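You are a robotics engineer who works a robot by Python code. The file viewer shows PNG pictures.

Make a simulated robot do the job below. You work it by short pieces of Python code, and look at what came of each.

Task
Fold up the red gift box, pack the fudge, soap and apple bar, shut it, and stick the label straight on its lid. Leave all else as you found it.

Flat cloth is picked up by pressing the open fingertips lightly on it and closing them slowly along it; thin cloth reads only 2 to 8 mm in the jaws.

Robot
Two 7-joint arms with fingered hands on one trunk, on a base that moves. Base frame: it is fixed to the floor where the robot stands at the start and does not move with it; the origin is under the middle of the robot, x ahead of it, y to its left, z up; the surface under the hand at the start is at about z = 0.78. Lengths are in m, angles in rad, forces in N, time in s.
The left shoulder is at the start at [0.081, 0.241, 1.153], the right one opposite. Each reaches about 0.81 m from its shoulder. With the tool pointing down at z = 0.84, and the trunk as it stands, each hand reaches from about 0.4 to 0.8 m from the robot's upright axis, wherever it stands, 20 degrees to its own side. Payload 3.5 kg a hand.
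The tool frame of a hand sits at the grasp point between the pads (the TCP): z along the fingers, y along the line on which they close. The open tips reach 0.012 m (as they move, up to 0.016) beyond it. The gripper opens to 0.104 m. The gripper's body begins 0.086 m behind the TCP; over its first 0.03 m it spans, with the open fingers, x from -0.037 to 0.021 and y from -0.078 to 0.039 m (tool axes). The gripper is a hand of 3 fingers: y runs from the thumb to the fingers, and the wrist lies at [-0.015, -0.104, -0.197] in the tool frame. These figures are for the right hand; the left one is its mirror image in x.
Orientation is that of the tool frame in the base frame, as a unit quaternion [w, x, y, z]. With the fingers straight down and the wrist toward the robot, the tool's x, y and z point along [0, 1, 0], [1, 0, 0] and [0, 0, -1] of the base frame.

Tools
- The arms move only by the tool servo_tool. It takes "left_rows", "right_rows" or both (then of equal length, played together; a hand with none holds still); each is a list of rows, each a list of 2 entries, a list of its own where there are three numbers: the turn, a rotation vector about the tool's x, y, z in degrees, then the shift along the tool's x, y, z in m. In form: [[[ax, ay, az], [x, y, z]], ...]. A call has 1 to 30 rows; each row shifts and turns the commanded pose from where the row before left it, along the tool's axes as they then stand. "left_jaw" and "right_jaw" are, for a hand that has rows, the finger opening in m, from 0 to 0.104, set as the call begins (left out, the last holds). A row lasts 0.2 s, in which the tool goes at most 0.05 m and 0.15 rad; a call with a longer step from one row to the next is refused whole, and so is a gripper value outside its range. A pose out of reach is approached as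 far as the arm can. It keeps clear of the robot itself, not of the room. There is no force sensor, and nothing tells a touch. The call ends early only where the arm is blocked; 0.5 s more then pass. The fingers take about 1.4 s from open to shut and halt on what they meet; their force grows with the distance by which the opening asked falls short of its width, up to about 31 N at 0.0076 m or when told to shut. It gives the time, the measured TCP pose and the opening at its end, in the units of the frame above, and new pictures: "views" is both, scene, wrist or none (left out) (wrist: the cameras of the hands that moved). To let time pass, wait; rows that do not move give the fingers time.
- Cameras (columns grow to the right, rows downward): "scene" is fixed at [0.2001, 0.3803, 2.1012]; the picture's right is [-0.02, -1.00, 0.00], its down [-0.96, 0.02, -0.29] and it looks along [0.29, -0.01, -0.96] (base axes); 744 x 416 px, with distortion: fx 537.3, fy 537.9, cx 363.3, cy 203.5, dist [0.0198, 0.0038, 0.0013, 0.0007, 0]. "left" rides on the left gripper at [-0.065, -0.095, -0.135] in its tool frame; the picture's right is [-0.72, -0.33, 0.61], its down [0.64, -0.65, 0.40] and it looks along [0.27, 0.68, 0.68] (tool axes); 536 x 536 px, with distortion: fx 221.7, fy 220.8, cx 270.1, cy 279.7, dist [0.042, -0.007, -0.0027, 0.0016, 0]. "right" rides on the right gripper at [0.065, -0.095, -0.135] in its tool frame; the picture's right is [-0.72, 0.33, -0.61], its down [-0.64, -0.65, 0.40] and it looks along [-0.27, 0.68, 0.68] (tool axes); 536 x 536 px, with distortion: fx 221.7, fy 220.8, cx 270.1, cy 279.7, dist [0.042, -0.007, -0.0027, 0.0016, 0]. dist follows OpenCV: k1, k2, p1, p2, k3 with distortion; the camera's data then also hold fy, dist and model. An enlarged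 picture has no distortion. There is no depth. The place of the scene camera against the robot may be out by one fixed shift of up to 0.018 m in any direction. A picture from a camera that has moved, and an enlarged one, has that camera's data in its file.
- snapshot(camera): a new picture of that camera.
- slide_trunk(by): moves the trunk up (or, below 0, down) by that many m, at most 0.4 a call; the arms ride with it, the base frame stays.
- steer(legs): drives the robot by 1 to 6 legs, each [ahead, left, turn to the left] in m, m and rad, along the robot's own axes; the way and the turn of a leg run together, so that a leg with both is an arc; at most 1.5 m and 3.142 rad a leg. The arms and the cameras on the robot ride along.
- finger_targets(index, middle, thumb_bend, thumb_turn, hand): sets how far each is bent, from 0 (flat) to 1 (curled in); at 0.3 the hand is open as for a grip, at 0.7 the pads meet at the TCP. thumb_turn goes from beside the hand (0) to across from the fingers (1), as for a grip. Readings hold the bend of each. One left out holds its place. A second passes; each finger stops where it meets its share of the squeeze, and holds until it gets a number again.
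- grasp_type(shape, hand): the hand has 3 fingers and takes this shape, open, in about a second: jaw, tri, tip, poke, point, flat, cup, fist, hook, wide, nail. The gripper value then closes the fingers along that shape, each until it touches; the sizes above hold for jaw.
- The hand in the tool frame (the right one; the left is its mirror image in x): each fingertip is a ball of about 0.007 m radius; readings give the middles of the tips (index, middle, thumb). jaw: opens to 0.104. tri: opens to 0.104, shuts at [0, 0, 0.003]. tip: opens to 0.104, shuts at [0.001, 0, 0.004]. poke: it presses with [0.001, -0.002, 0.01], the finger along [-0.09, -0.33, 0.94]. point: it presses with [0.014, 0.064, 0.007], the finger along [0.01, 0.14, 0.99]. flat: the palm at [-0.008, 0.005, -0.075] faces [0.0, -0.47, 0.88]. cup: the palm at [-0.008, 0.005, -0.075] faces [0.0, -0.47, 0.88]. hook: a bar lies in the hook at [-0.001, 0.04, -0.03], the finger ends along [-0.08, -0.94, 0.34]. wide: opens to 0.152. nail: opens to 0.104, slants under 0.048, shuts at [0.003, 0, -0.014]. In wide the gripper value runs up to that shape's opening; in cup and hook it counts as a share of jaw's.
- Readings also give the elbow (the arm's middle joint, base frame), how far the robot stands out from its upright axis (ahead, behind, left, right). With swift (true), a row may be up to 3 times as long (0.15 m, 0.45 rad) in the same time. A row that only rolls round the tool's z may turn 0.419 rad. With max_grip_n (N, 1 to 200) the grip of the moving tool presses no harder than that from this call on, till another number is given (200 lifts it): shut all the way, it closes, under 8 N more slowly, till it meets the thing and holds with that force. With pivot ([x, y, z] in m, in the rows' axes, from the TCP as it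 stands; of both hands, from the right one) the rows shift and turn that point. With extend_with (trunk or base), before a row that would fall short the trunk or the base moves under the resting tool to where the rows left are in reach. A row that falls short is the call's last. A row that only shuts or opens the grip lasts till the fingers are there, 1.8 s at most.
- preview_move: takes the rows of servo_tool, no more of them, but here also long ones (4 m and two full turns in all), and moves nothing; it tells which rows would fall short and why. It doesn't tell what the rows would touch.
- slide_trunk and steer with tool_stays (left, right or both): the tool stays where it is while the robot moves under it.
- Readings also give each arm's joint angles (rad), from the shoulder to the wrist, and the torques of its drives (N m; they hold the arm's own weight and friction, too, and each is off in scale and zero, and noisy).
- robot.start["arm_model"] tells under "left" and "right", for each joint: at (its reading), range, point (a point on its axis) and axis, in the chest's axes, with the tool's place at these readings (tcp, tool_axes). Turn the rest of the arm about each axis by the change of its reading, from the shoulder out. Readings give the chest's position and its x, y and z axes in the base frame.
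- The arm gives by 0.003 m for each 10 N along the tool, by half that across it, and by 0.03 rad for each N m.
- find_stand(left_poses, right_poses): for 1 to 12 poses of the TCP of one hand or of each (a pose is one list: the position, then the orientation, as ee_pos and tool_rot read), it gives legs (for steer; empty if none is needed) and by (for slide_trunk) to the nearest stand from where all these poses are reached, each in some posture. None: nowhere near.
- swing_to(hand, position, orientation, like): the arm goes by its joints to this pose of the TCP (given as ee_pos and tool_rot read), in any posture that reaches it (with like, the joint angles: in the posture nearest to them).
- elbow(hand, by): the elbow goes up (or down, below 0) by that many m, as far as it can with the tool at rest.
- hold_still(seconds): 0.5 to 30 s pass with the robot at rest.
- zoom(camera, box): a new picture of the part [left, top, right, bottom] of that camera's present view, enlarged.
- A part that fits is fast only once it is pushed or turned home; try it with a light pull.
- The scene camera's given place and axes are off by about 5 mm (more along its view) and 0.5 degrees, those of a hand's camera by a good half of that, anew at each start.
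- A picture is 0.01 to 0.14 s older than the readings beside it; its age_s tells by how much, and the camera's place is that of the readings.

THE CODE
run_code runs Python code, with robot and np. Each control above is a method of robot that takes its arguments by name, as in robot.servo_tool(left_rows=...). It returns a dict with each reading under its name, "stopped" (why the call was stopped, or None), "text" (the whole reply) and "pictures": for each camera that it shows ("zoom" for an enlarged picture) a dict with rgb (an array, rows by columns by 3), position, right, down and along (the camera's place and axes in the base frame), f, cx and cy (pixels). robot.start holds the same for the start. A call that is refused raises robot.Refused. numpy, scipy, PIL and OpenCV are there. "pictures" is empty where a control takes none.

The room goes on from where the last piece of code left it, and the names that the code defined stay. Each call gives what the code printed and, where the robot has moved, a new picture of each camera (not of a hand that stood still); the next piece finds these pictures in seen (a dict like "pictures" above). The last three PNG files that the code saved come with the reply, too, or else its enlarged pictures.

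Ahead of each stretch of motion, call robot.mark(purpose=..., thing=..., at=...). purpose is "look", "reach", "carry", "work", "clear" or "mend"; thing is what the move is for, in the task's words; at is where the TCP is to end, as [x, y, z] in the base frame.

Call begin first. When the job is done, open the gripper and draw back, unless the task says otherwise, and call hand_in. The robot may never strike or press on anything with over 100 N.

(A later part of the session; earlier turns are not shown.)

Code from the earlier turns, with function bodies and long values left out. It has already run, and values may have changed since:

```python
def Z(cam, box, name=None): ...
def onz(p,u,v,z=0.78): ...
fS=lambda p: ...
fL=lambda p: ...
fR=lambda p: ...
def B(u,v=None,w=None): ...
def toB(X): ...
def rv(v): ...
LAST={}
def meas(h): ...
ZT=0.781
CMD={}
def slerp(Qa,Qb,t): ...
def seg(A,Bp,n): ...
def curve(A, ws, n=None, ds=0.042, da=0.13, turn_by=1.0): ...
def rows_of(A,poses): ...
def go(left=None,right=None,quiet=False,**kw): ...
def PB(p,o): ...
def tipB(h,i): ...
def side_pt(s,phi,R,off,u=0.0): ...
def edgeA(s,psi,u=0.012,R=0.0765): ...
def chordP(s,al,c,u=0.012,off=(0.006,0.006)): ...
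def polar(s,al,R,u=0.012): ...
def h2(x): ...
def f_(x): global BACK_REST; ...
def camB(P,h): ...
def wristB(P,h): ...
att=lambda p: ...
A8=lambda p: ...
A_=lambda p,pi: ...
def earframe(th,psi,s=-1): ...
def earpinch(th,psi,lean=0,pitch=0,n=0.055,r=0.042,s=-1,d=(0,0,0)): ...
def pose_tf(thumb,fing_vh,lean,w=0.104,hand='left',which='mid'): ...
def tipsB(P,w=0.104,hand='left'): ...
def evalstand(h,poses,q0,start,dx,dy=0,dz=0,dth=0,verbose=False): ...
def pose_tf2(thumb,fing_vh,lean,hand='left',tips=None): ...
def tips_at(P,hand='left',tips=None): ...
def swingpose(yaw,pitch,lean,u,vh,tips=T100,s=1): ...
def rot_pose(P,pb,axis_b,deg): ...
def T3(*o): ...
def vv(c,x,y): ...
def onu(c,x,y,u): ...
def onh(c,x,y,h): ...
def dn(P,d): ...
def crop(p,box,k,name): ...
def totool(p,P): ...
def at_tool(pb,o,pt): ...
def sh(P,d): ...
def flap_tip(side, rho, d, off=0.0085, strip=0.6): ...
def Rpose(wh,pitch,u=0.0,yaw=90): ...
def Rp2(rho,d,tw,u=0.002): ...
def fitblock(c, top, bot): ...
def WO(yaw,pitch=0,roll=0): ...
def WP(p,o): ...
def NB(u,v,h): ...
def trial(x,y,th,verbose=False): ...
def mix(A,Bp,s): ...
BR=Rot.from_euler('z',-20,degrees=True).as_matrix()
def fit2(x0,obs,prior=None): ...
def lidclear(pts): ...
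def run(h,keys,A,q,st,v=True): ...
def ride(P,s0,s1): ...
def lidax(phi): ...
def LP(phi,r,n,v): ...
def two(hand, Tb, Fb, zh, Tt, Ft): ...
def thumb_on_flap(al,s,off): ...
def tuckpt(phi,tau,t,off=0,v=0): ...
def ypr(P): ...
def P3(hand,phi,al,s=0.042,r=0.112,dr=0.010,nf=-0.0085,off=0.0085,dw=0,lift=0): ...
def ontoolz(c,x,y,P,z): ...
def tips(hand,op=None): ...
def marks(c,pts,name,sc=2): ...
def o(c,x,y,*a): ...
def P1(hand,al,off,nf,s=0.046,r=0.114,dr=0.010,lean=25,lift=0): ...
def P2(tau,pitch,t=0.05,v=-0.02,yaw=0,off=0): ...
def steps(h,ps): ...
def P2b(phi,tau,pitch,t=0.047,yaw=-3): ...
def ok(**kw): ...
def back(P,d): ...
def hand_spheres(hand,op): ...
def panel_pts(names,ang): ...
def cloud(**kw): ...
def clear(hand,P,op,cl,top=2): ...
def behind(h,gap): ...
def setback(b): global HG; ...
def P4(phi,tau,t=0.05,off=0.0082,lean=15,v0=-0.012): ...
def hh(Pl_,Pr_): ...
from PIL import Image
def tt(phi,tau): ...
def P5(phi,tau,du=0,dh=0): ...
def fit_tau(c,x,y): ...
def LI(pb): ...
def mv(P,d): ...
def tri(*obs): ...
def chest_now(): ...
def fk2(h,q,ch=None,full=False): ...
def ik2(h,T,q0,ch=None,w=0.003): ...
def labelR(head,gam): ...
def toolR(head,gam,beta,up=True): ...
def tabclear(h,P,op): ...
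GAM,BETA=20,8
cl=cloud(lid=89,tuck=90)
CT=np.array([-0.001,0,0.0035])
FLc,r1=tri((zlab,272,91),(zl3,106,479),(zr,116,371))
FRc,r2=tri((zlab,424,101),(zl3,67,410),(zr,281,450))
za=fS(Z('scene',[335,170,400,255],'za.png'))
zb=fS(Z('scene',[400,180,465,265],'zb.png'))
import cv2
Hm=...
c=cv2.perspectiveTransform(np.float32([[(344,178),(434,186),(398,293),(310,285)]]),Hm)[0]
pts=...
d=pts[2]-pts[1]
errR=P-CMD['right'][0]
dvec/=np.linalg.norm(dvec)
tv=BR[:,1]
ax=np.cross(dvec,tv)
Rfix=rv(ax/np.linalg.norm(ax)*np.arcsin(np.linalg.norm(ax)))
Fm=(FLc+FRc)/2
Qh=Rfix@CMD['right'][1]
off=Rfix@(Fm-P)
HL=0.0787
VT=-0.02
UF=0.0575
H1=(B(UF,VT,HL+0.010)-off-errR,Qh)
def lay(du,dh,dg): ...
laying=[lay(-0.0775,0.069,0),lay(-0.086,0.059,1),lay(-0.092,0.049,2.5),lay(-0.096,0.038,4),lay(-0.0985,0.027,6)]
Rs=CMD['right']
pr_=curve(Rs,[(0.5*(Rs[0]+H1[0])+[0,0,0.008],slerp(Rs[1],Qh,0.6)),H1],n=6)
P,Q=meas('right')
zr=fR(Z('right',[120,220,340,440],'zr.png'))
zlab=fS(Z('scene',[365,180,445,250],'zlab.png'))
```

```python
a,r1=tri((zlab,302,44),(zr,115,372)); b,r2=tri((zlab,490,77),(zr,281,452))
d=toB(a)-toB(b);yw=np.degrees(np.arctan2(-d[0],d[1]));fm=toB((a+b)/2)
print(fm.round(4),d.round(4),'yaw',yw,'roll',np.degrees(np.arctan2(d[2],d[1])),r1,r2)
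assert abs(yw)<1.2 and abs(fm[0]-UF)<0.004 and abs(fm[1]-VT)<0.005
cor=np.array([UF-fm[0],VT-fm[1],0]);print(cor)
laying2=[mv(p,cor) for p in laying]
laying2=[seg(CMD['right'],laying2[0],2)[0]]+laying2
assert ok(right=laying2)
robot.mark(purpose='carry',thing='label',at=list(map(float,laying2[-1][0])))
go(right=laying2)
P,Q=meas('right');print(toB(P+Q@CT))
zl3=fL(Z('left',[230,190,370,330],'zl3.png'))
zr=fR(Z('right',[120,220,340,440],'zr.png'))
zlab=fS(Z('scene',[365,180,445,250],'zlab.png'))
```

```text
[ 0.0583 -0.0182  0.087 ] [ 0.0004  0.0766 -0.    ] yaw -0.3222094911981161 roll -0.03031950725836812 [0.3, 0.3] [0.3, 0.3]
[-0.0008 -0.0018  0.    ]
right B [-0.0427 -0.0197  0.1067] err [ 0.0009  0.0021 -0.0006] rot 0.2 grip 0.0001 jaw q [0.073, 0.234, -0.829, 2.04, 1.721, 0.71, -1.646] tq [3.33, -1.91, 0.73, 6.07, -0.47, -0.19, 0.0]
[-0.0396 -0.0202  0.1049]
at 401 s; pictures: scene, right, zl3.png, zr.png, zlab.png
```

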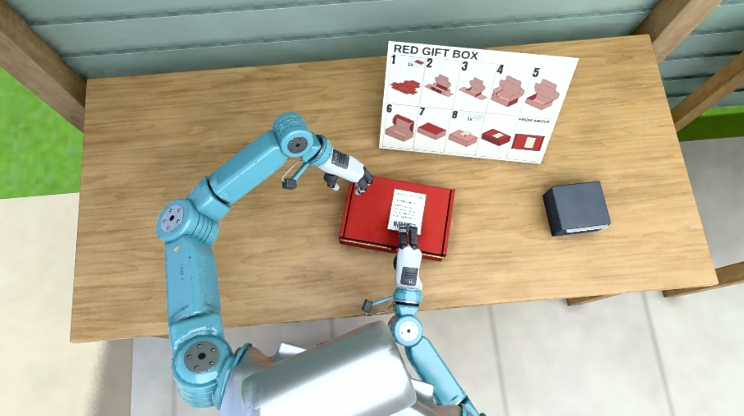

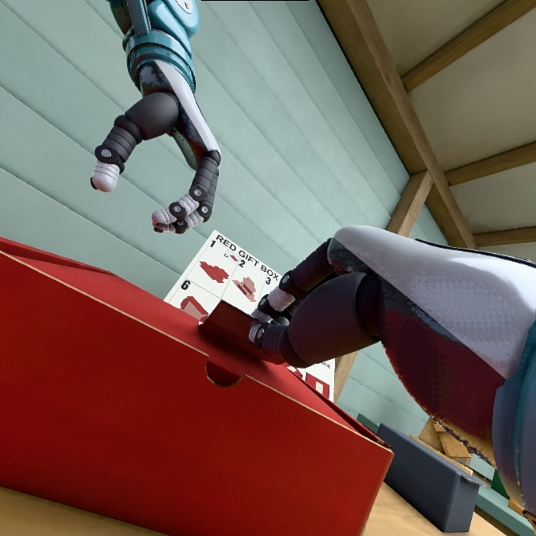

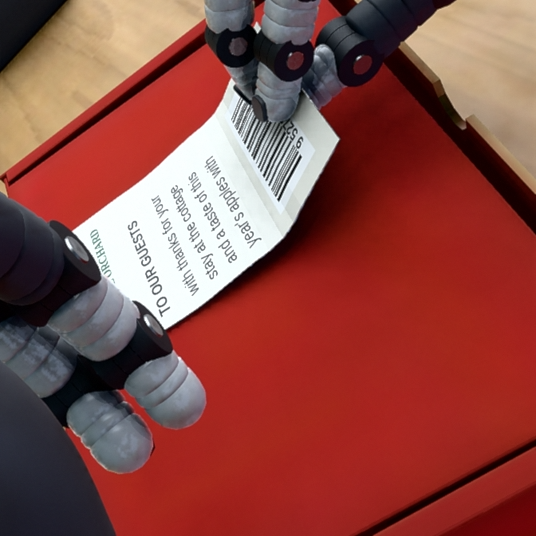

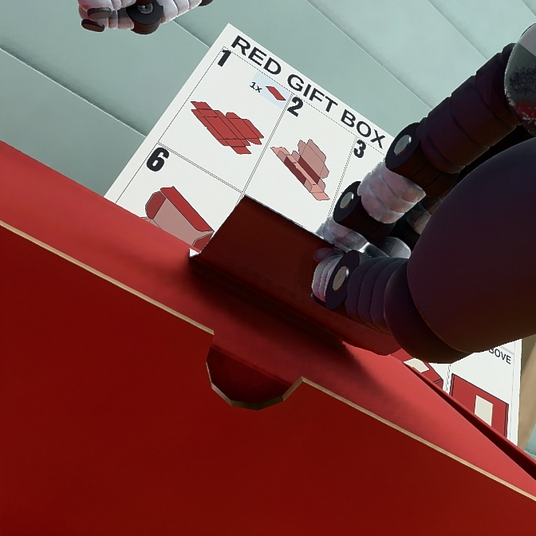

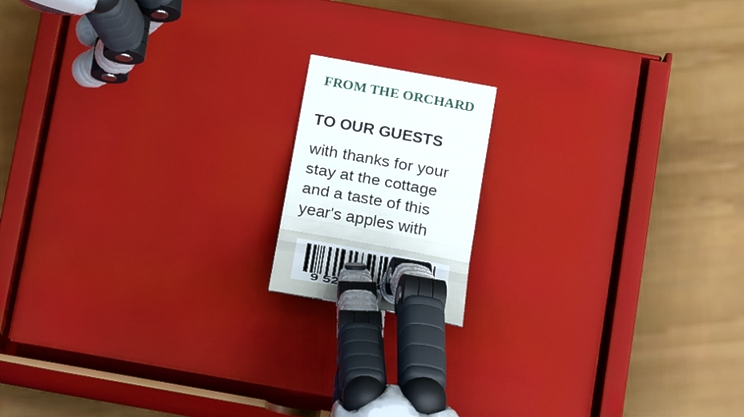

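```python
a=toB(onz(zlab,310,55,ZT+0.0797));b=toB(onz(zlab,497,87,ZT+0.0797));d=a-b
print(a.round(4),b.round(4),'yaw',np.degrees(np.arctan2(-d[0],d[1])))
assert abs(np.degrees(np.arctan2(-d[0],d[1])))<1.5
errL=meas('left')[0]-CMD['left'][0]
OL=(-90,0,-2)
def PL(u,h): 
    p=PB((u,VT,h),OL); return (p[0]-errL*np.array([0.7,0.7,0]),p[1])
Ls=CMD['left']
pl_=curve(Ls,[PL(0.038,0.112)],ds=0.04)+[PL(0.038,0.097),PL(0.038,0.090),PL(0.038,0.0855),PL(0.038,0.0855)]
print([hh(p,CMD['right']) for p in pl_], LAST['left_fingertips'])
assert ok(left=pl_)
robot.mark(purpose='work',thing='label',at=list(map(float,pl_[-1][0])))
go(left=pl_)
print([tipB('left',i).round(4) for i in range(3)])
zl3=fL(Z('left',[220,220,400,400],'zl3.png'))
zr=fR(Z('right',[120,220,340,440],'zr.png'))
zlab=fS(Z('scene',[365,180,445,250],'zlab.png'))
```

```text
[0.0569 0.0165 0.0797] [ 0.057  -0.0601  0.0797] yaw 0.025996082417859855
[0.064, 0.042, 0.038, 0.05, 0.047, 0.045, 0.043, 0.043] [[-0.0056, 0.0242, 0.0032], [0.0119, 0.025, 0.0043], [-0.0002, -0.0264, 0.0032]]
left B [ 0.0398 -0.0203  0.091 ] err [-0.0001  0.0006  0.0055] rot 0.4 grip 0.0362 jaw q [1.286, 0.183, -1.054, 1.168, 1.41, -1.26, -0.691] tq [8.3, -0.18, 1.37, 1.03, -0.2, -0.25, 0.0]
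[array([ 0.0342, -0.0445,  0.0879]), array([ 0.0508, -0.0434,  0.0864]), array([0.0399, 0.0063, 0.0882])]
at 403 s; pictures: scene, left, zl3.png, zr.png, zlab.png
```

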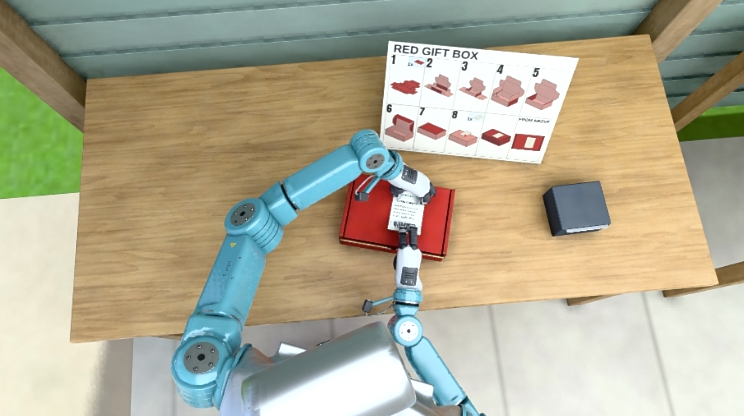

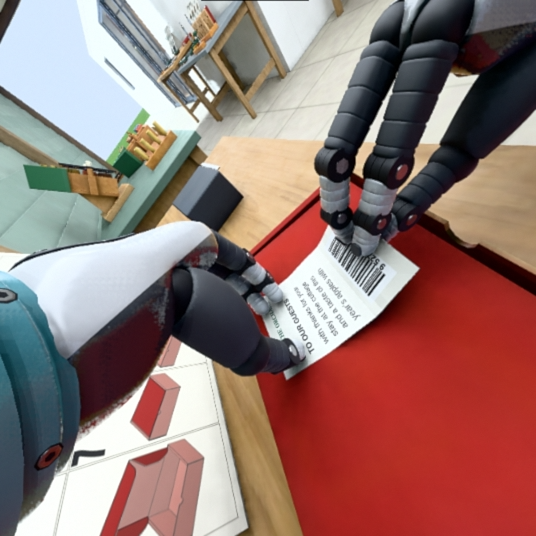

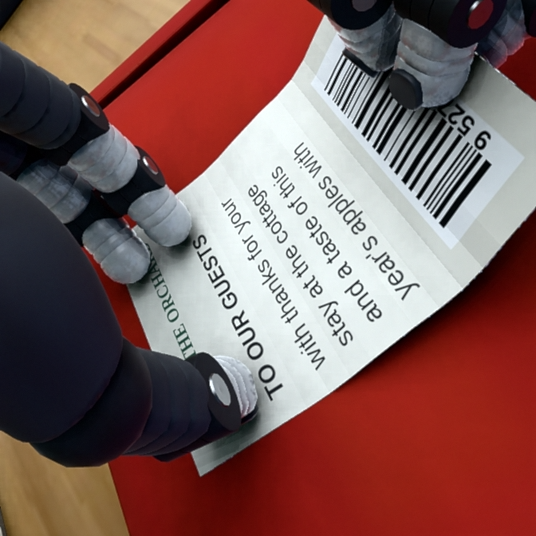

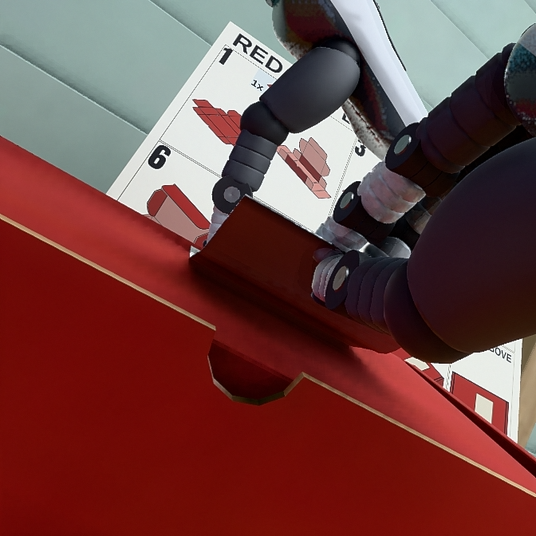

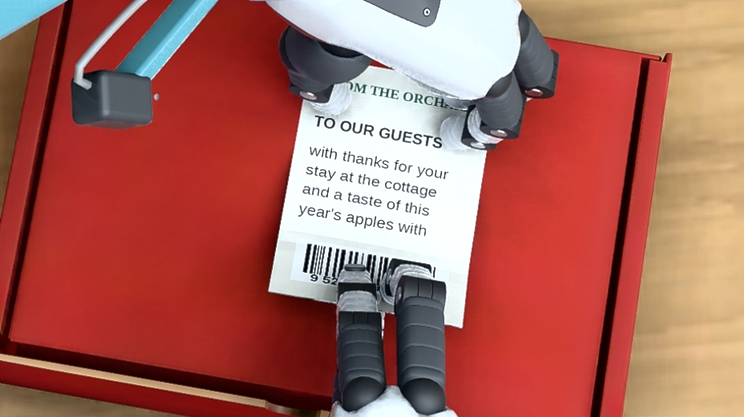

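```python
Rs=CMD['right']
pr_=[Rs,Rs,mv(Rs,(-0.006,0,0.001)),mv(Rs,(-0.016,0,0.002)),mv(Rs,(-0.027,-0.003,0.004))]
END=(B(-0.085,-0.20,0.17),toolR(-10,32,BETA))
pr_+=curve(pr_[-1],[mv(Rs,(-0.034,-0.04,0.025)),END])
assert ok(right=pr_)
robot.mark(purpose='clear',thing='label',at=list(map(float,END[0])))
go(right=pr_[:1],right_jaw=0.012,max_grip_n=200)
go(right=pr_[2:])
zl3=fL(Z('left',[220,200,440,420],'zl3.png'))
zlab=fS(Z('scene',[365,180,445,250],'zlab.png'))
```

```text
right B [-0.044  -0.0195  0.107 ] err [-0.0004  0.0024 -0.0003] rot 0.2 grip 0.0139 jaw q [0.073, 0.234, -0.829, 2.042, 1.724, 0.71, -1.651] tq [4.15, -2.47, 0.23, 6.16, -0.4, -0.44, 0.06]
right B [-0.0858 -0.1964  0.1691] err [-0.0008  0.0036 -0.0009] rot 0.3 grip 0.0112 jaw q [-0.204, 0.932, -0.363, 2.478, 2.107, 0.639, -1.478] tq [3.0, 5.08, 2.92, 5.07, -0.57, 0.04, 0.01]
at 407 s; pictures: scene, right, zl3.png, zlab.png
```

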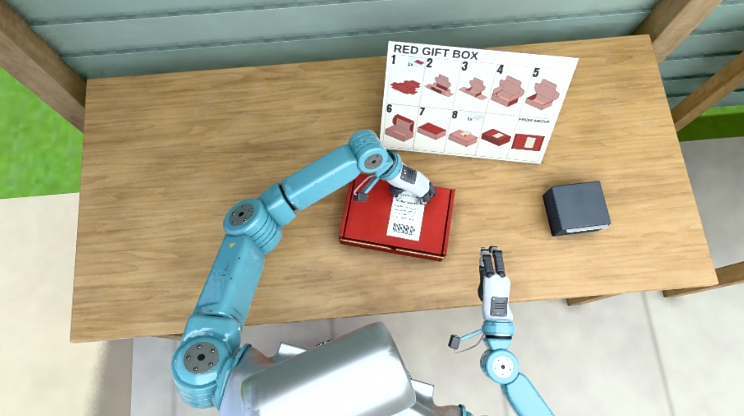

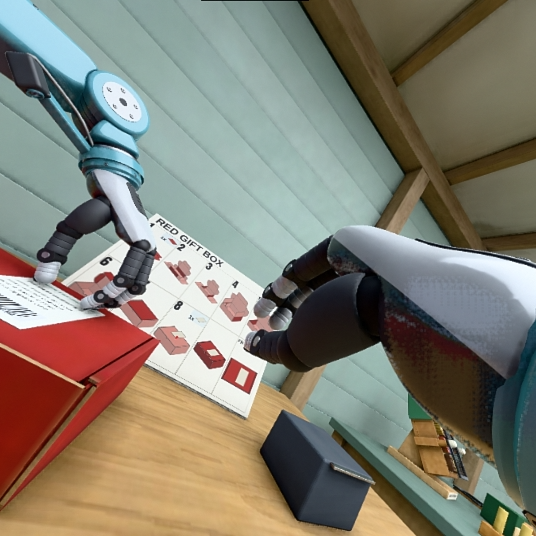

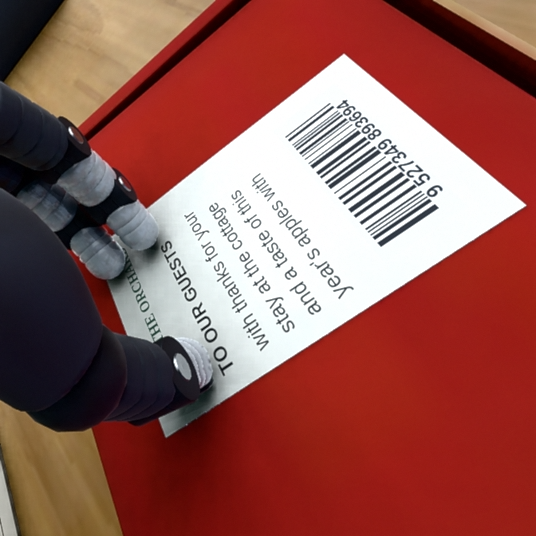

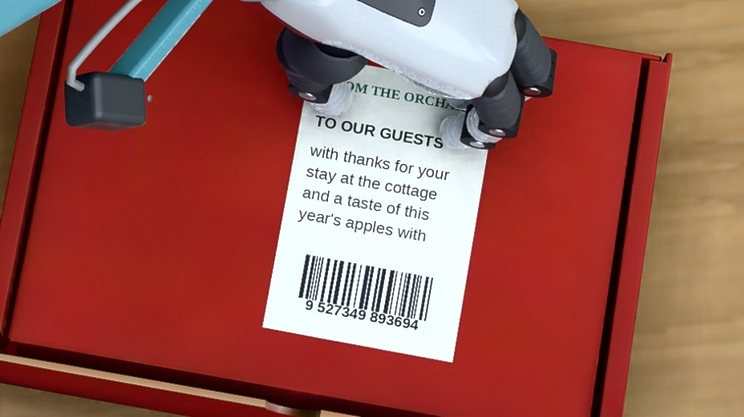

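```python
def hop(u0,u1): return [PL(u0-0.002,0.096),PL((u0+u1)/2,0.103),PL(u1+0.001,0.096),PL(u1,0.090),PL(u1,0.0852),PL(u1,0.0852)]
pl_=hop(0.038,-0.002)+hop(-0.002,-0.041)
assert ok(left=pl_)
robot.mark(purpose='work',thing='label',at=list(map(float,pl_[-1][0])))
go(left=pl_)
print([tipB('left',i).round(4) for i in range(3)])
zlab=fS(Z('scene',[365,180,445,250],'zlab.png'))
zr=fR(Z('right',[0,260,140,400],'zr.png'))
```

```text
left B [-0.0395 -0.0207  0.0896] err [-0.0004  0.0002  0.0044] rot 0.1 grip 0.0364 jaw q [1.189, 0.321, -1.112, 1.604, 1.316, -1.23, -0.394] tq [9.68, -0.13, 3.06, 0.8, 0.0, -0.34, 0.0]
[array([-0.0451, -0.0449,  0.0866]), array([-0.0281, -0.0449,  0.0854]), array([-0.04  ,  0.0053,  0.0865])]
at 409 s; pictures: scene, left, zlab.png, zr.png
```

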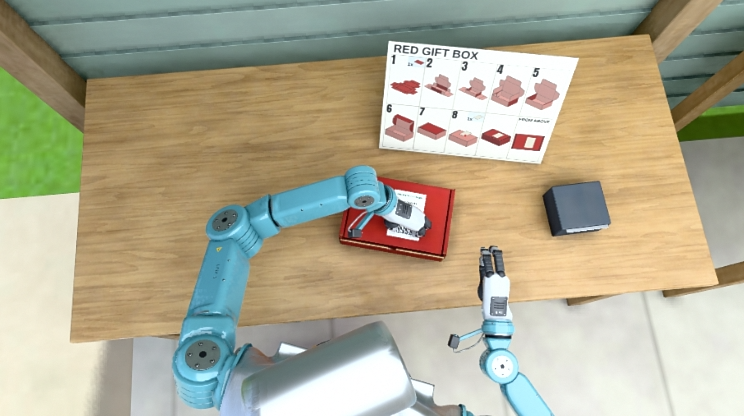

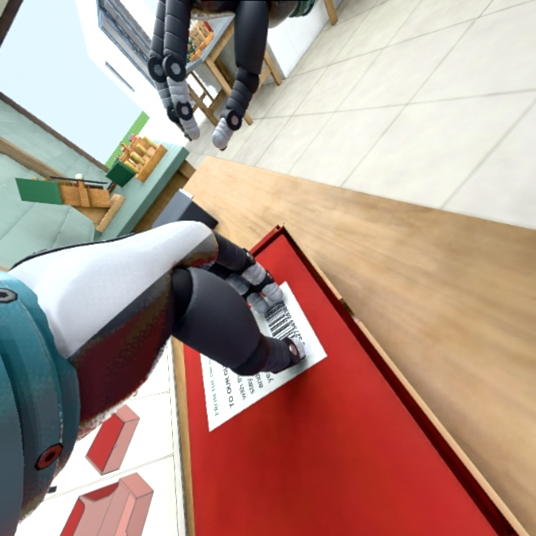

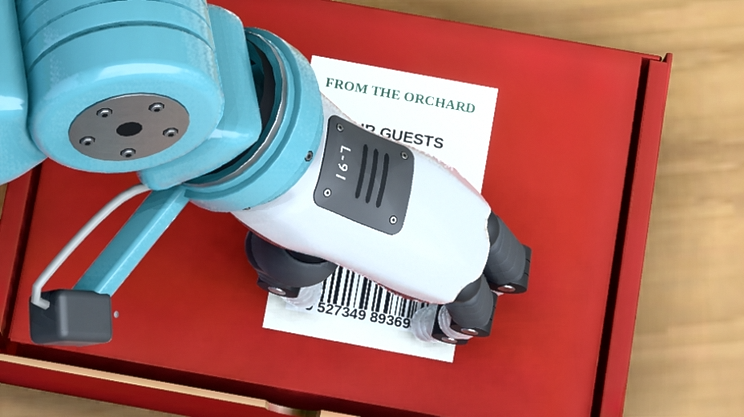

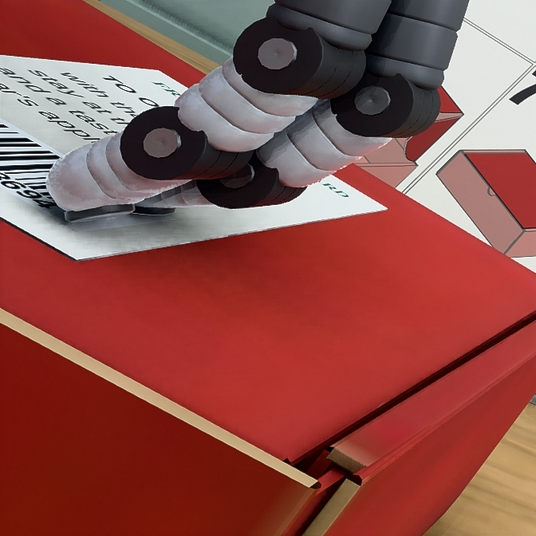

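```python
Ls=CMD['left'];Rs=CMD['right']
p1=[mv(Ls,(0,0,0.010)),mv(Ls,(0,0.002,0.032))]
ENDL=PB((-0.05,0.20,0.18),(-70,5,-6))
p2=curve(p1[-1],[mv(Ls,(-0.003,0.05,0.068)),ENDL])
r2=seg(Rs,mv(Rs,(0.0,-0.03,0.01)),len(p2))
assert ok(left=p1+p2,right=[Rs,Rs]+r2)
robot.mark(purpose='clear',thing='red gift box',at=list(map(float,ENDL[0])))
go(left=p1,quiet=True)
go(left=p2,right=r2,left_jaw=0.09,right_jaw=0.09)
zlab=fS(Z('scene',[335,165,460,270],'zlab.png'))
zl=fL(Z('left',[230,150,430,350],'zl.png'))
zr=fR(Z('right',[0,260,200,460],'zr.png'))
```

```text
left B [-0.0511  0.1984  0.1807] err [-0.0011 -0.0016  0.0007] rot 0.3 grip 0.0913 jaw q [1.037, 1.045, -0.735, 2.049, 1.662, -1.222, -0.278] tq [9.41, 3.64, 4.97, 0.65, 0.24, 0.42, 0.09]
right B [-0.0856 -0.2286  0.1804] err [-0.0006  0.0014  0.0004] rot 0.1 grip 0.0884 jaw q [-0.319, 1.031, -0.199, 2.473, 2.087, 0.611, -1.328] tq [2.79, 5.65, 3.59, 4.77, -0.46, 0.1, 0.03]
at 412 s; pictures: scene, right, left, zlab.png, zl.png, zr.png
```

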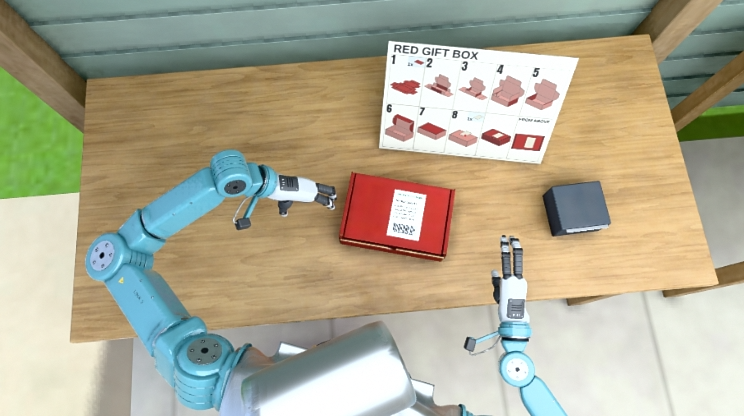

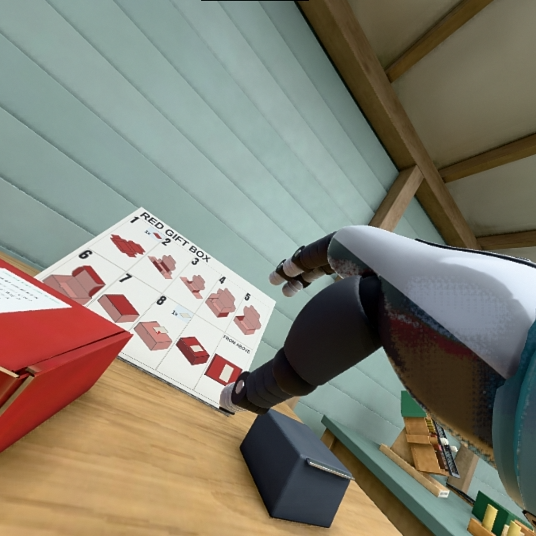

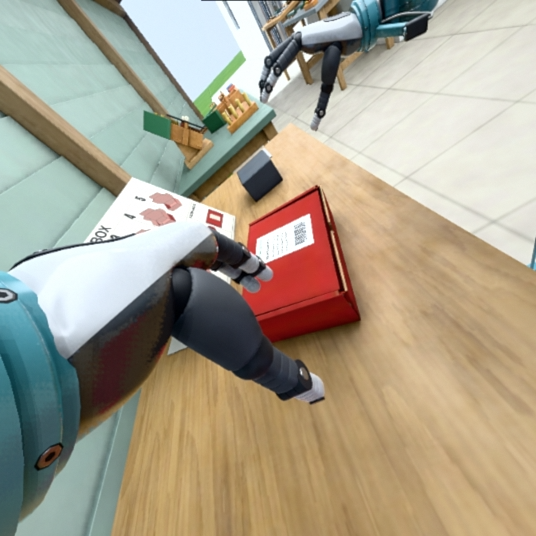

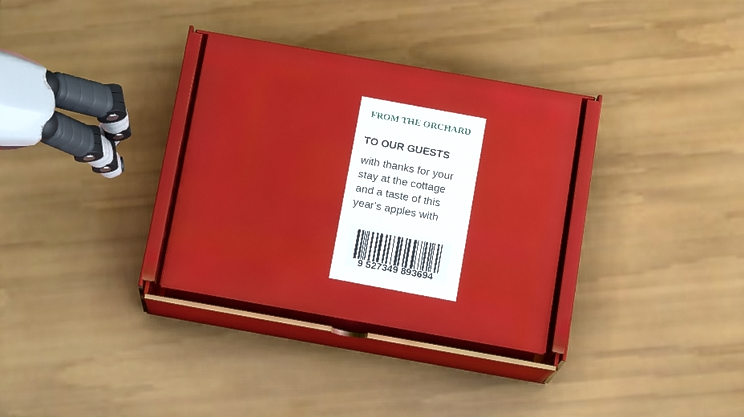

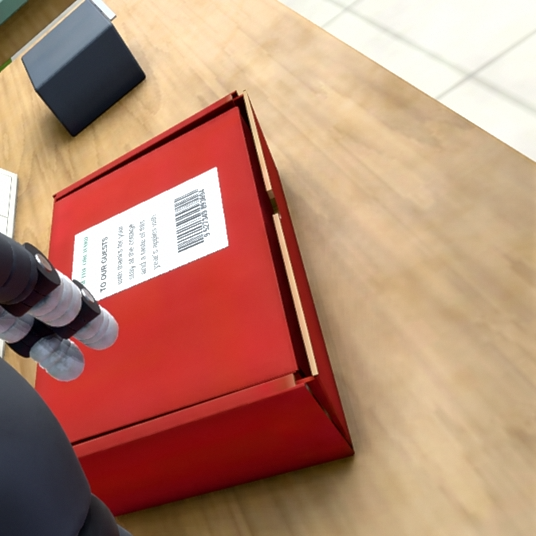

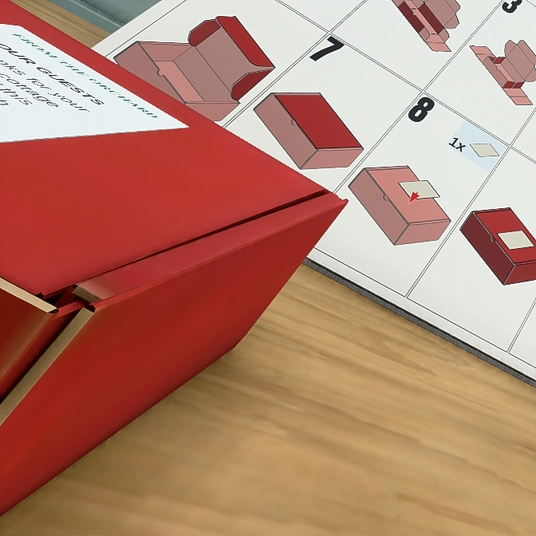

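```python
lab=[toB(onz(zlab,x,y,ZT+0.079)) for x,y in [(361,96),(486,118),(456,301),(329,278)]]
lid=[toB(onz(zlab,x,y,ZT+0.0785)) for x,y in [(208,33),(587,99),(545,355),(159,286)]]
print(np.round(lab,4),np.mean(lab,0).round(4),np.round(lid,4))
ang=lambda a,b:np.degrees(np.arctan2(a[1]-b[1],a[0]-b[0]))
print('label sides',ang(lab[0],lab[3]),ang(lab[1],lab[2]),'lid sides',ang(lid[0],lid[3]),ang(lid[1],lid[2]))
print('lid front corners',toB(tri((zlab,159,286),(zl,298,370))[0]).round(4),toB(tri((zlab,545,355),(zl,237,107))[0]).round(4),'front wall top',toB(tri((zlab,146,295),(zl,315,375))[0]).round(4))
s0=robot.start['pictures']['scene']['rgb'];s1=robot.snapshot(camera='scene')['pictures']['scene']['rgb']
Image.fromarray(np.vstack([s0,s1])).resize((1116,1248)).save('cmp.png')
```

```text
[[ 0.0574  0.0163  0.079 ]
 [ 0.057  -0.0605  0.079 ]
 [-0.0583 -0.0595  0.079 ]
 [-0.058   0.0166  0.079 ]] [-0.0005 -0.0218  0.079 ] [[ 0.081   0.1153  0.0785]
 [ 0.0801 -0.1192  0.0785]
 [-0.081  -0.1158  0.0785]
 [-0.0806  0.1149  0.0785]]
label sides -0.16233861610149167 -0.48744572924388596 lid sides 0.12007394363486053 -1.2154471416009893
lid front corners [-0.0783  0.1154  0.0726] [-0.078  -0.1165  0.0722] front wall top [-0.0855  0.1219  0.0738]
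at 412 s; pictures: cmp.png
```

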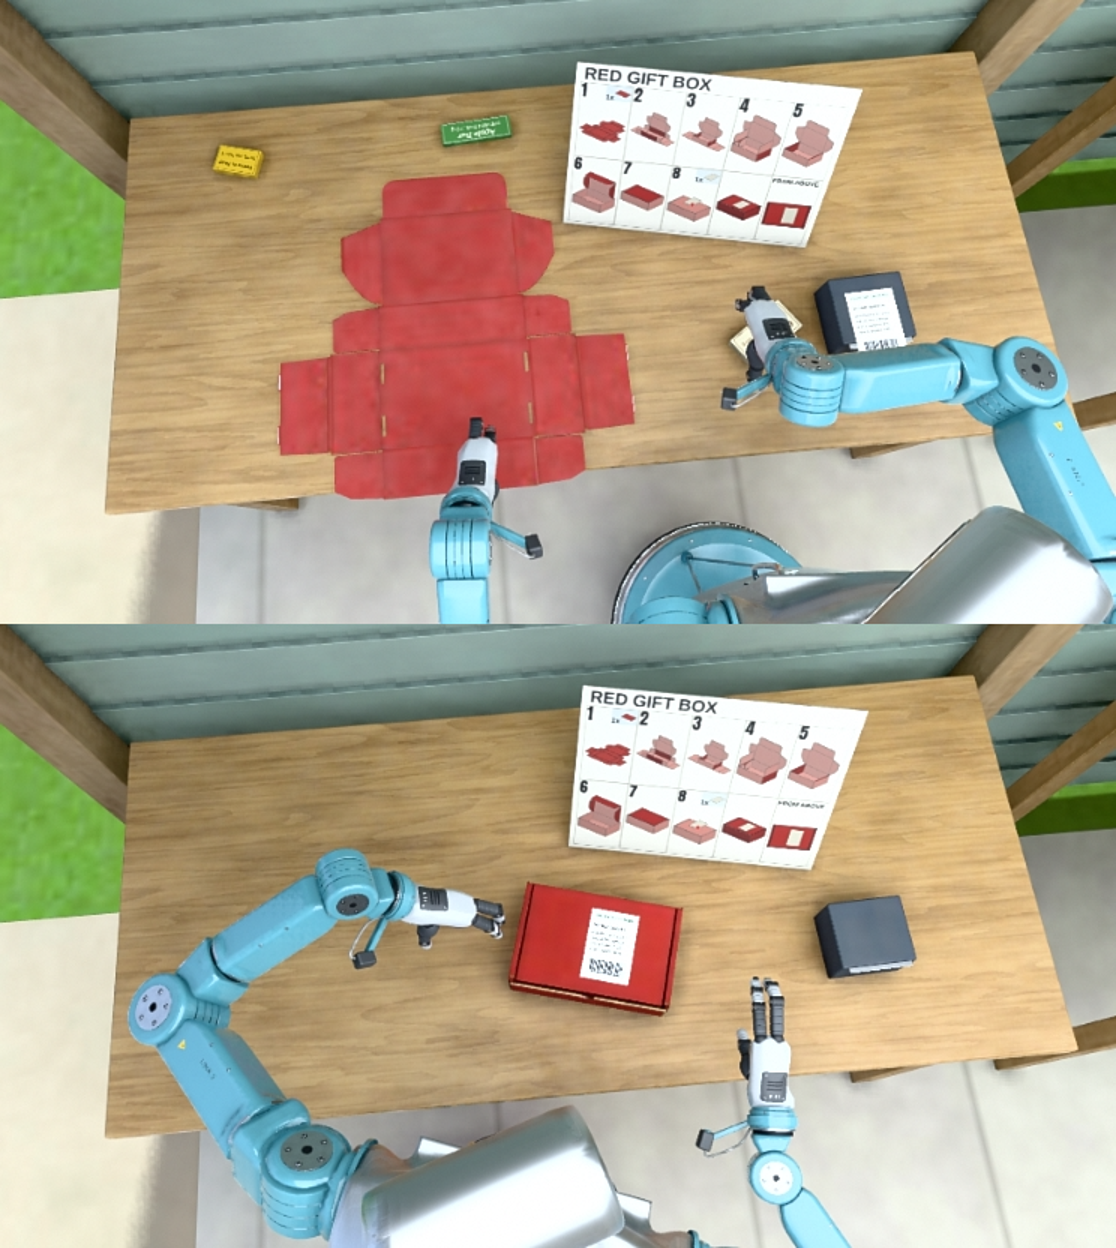

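Request:
hand_in()

```text
Handed in.
```

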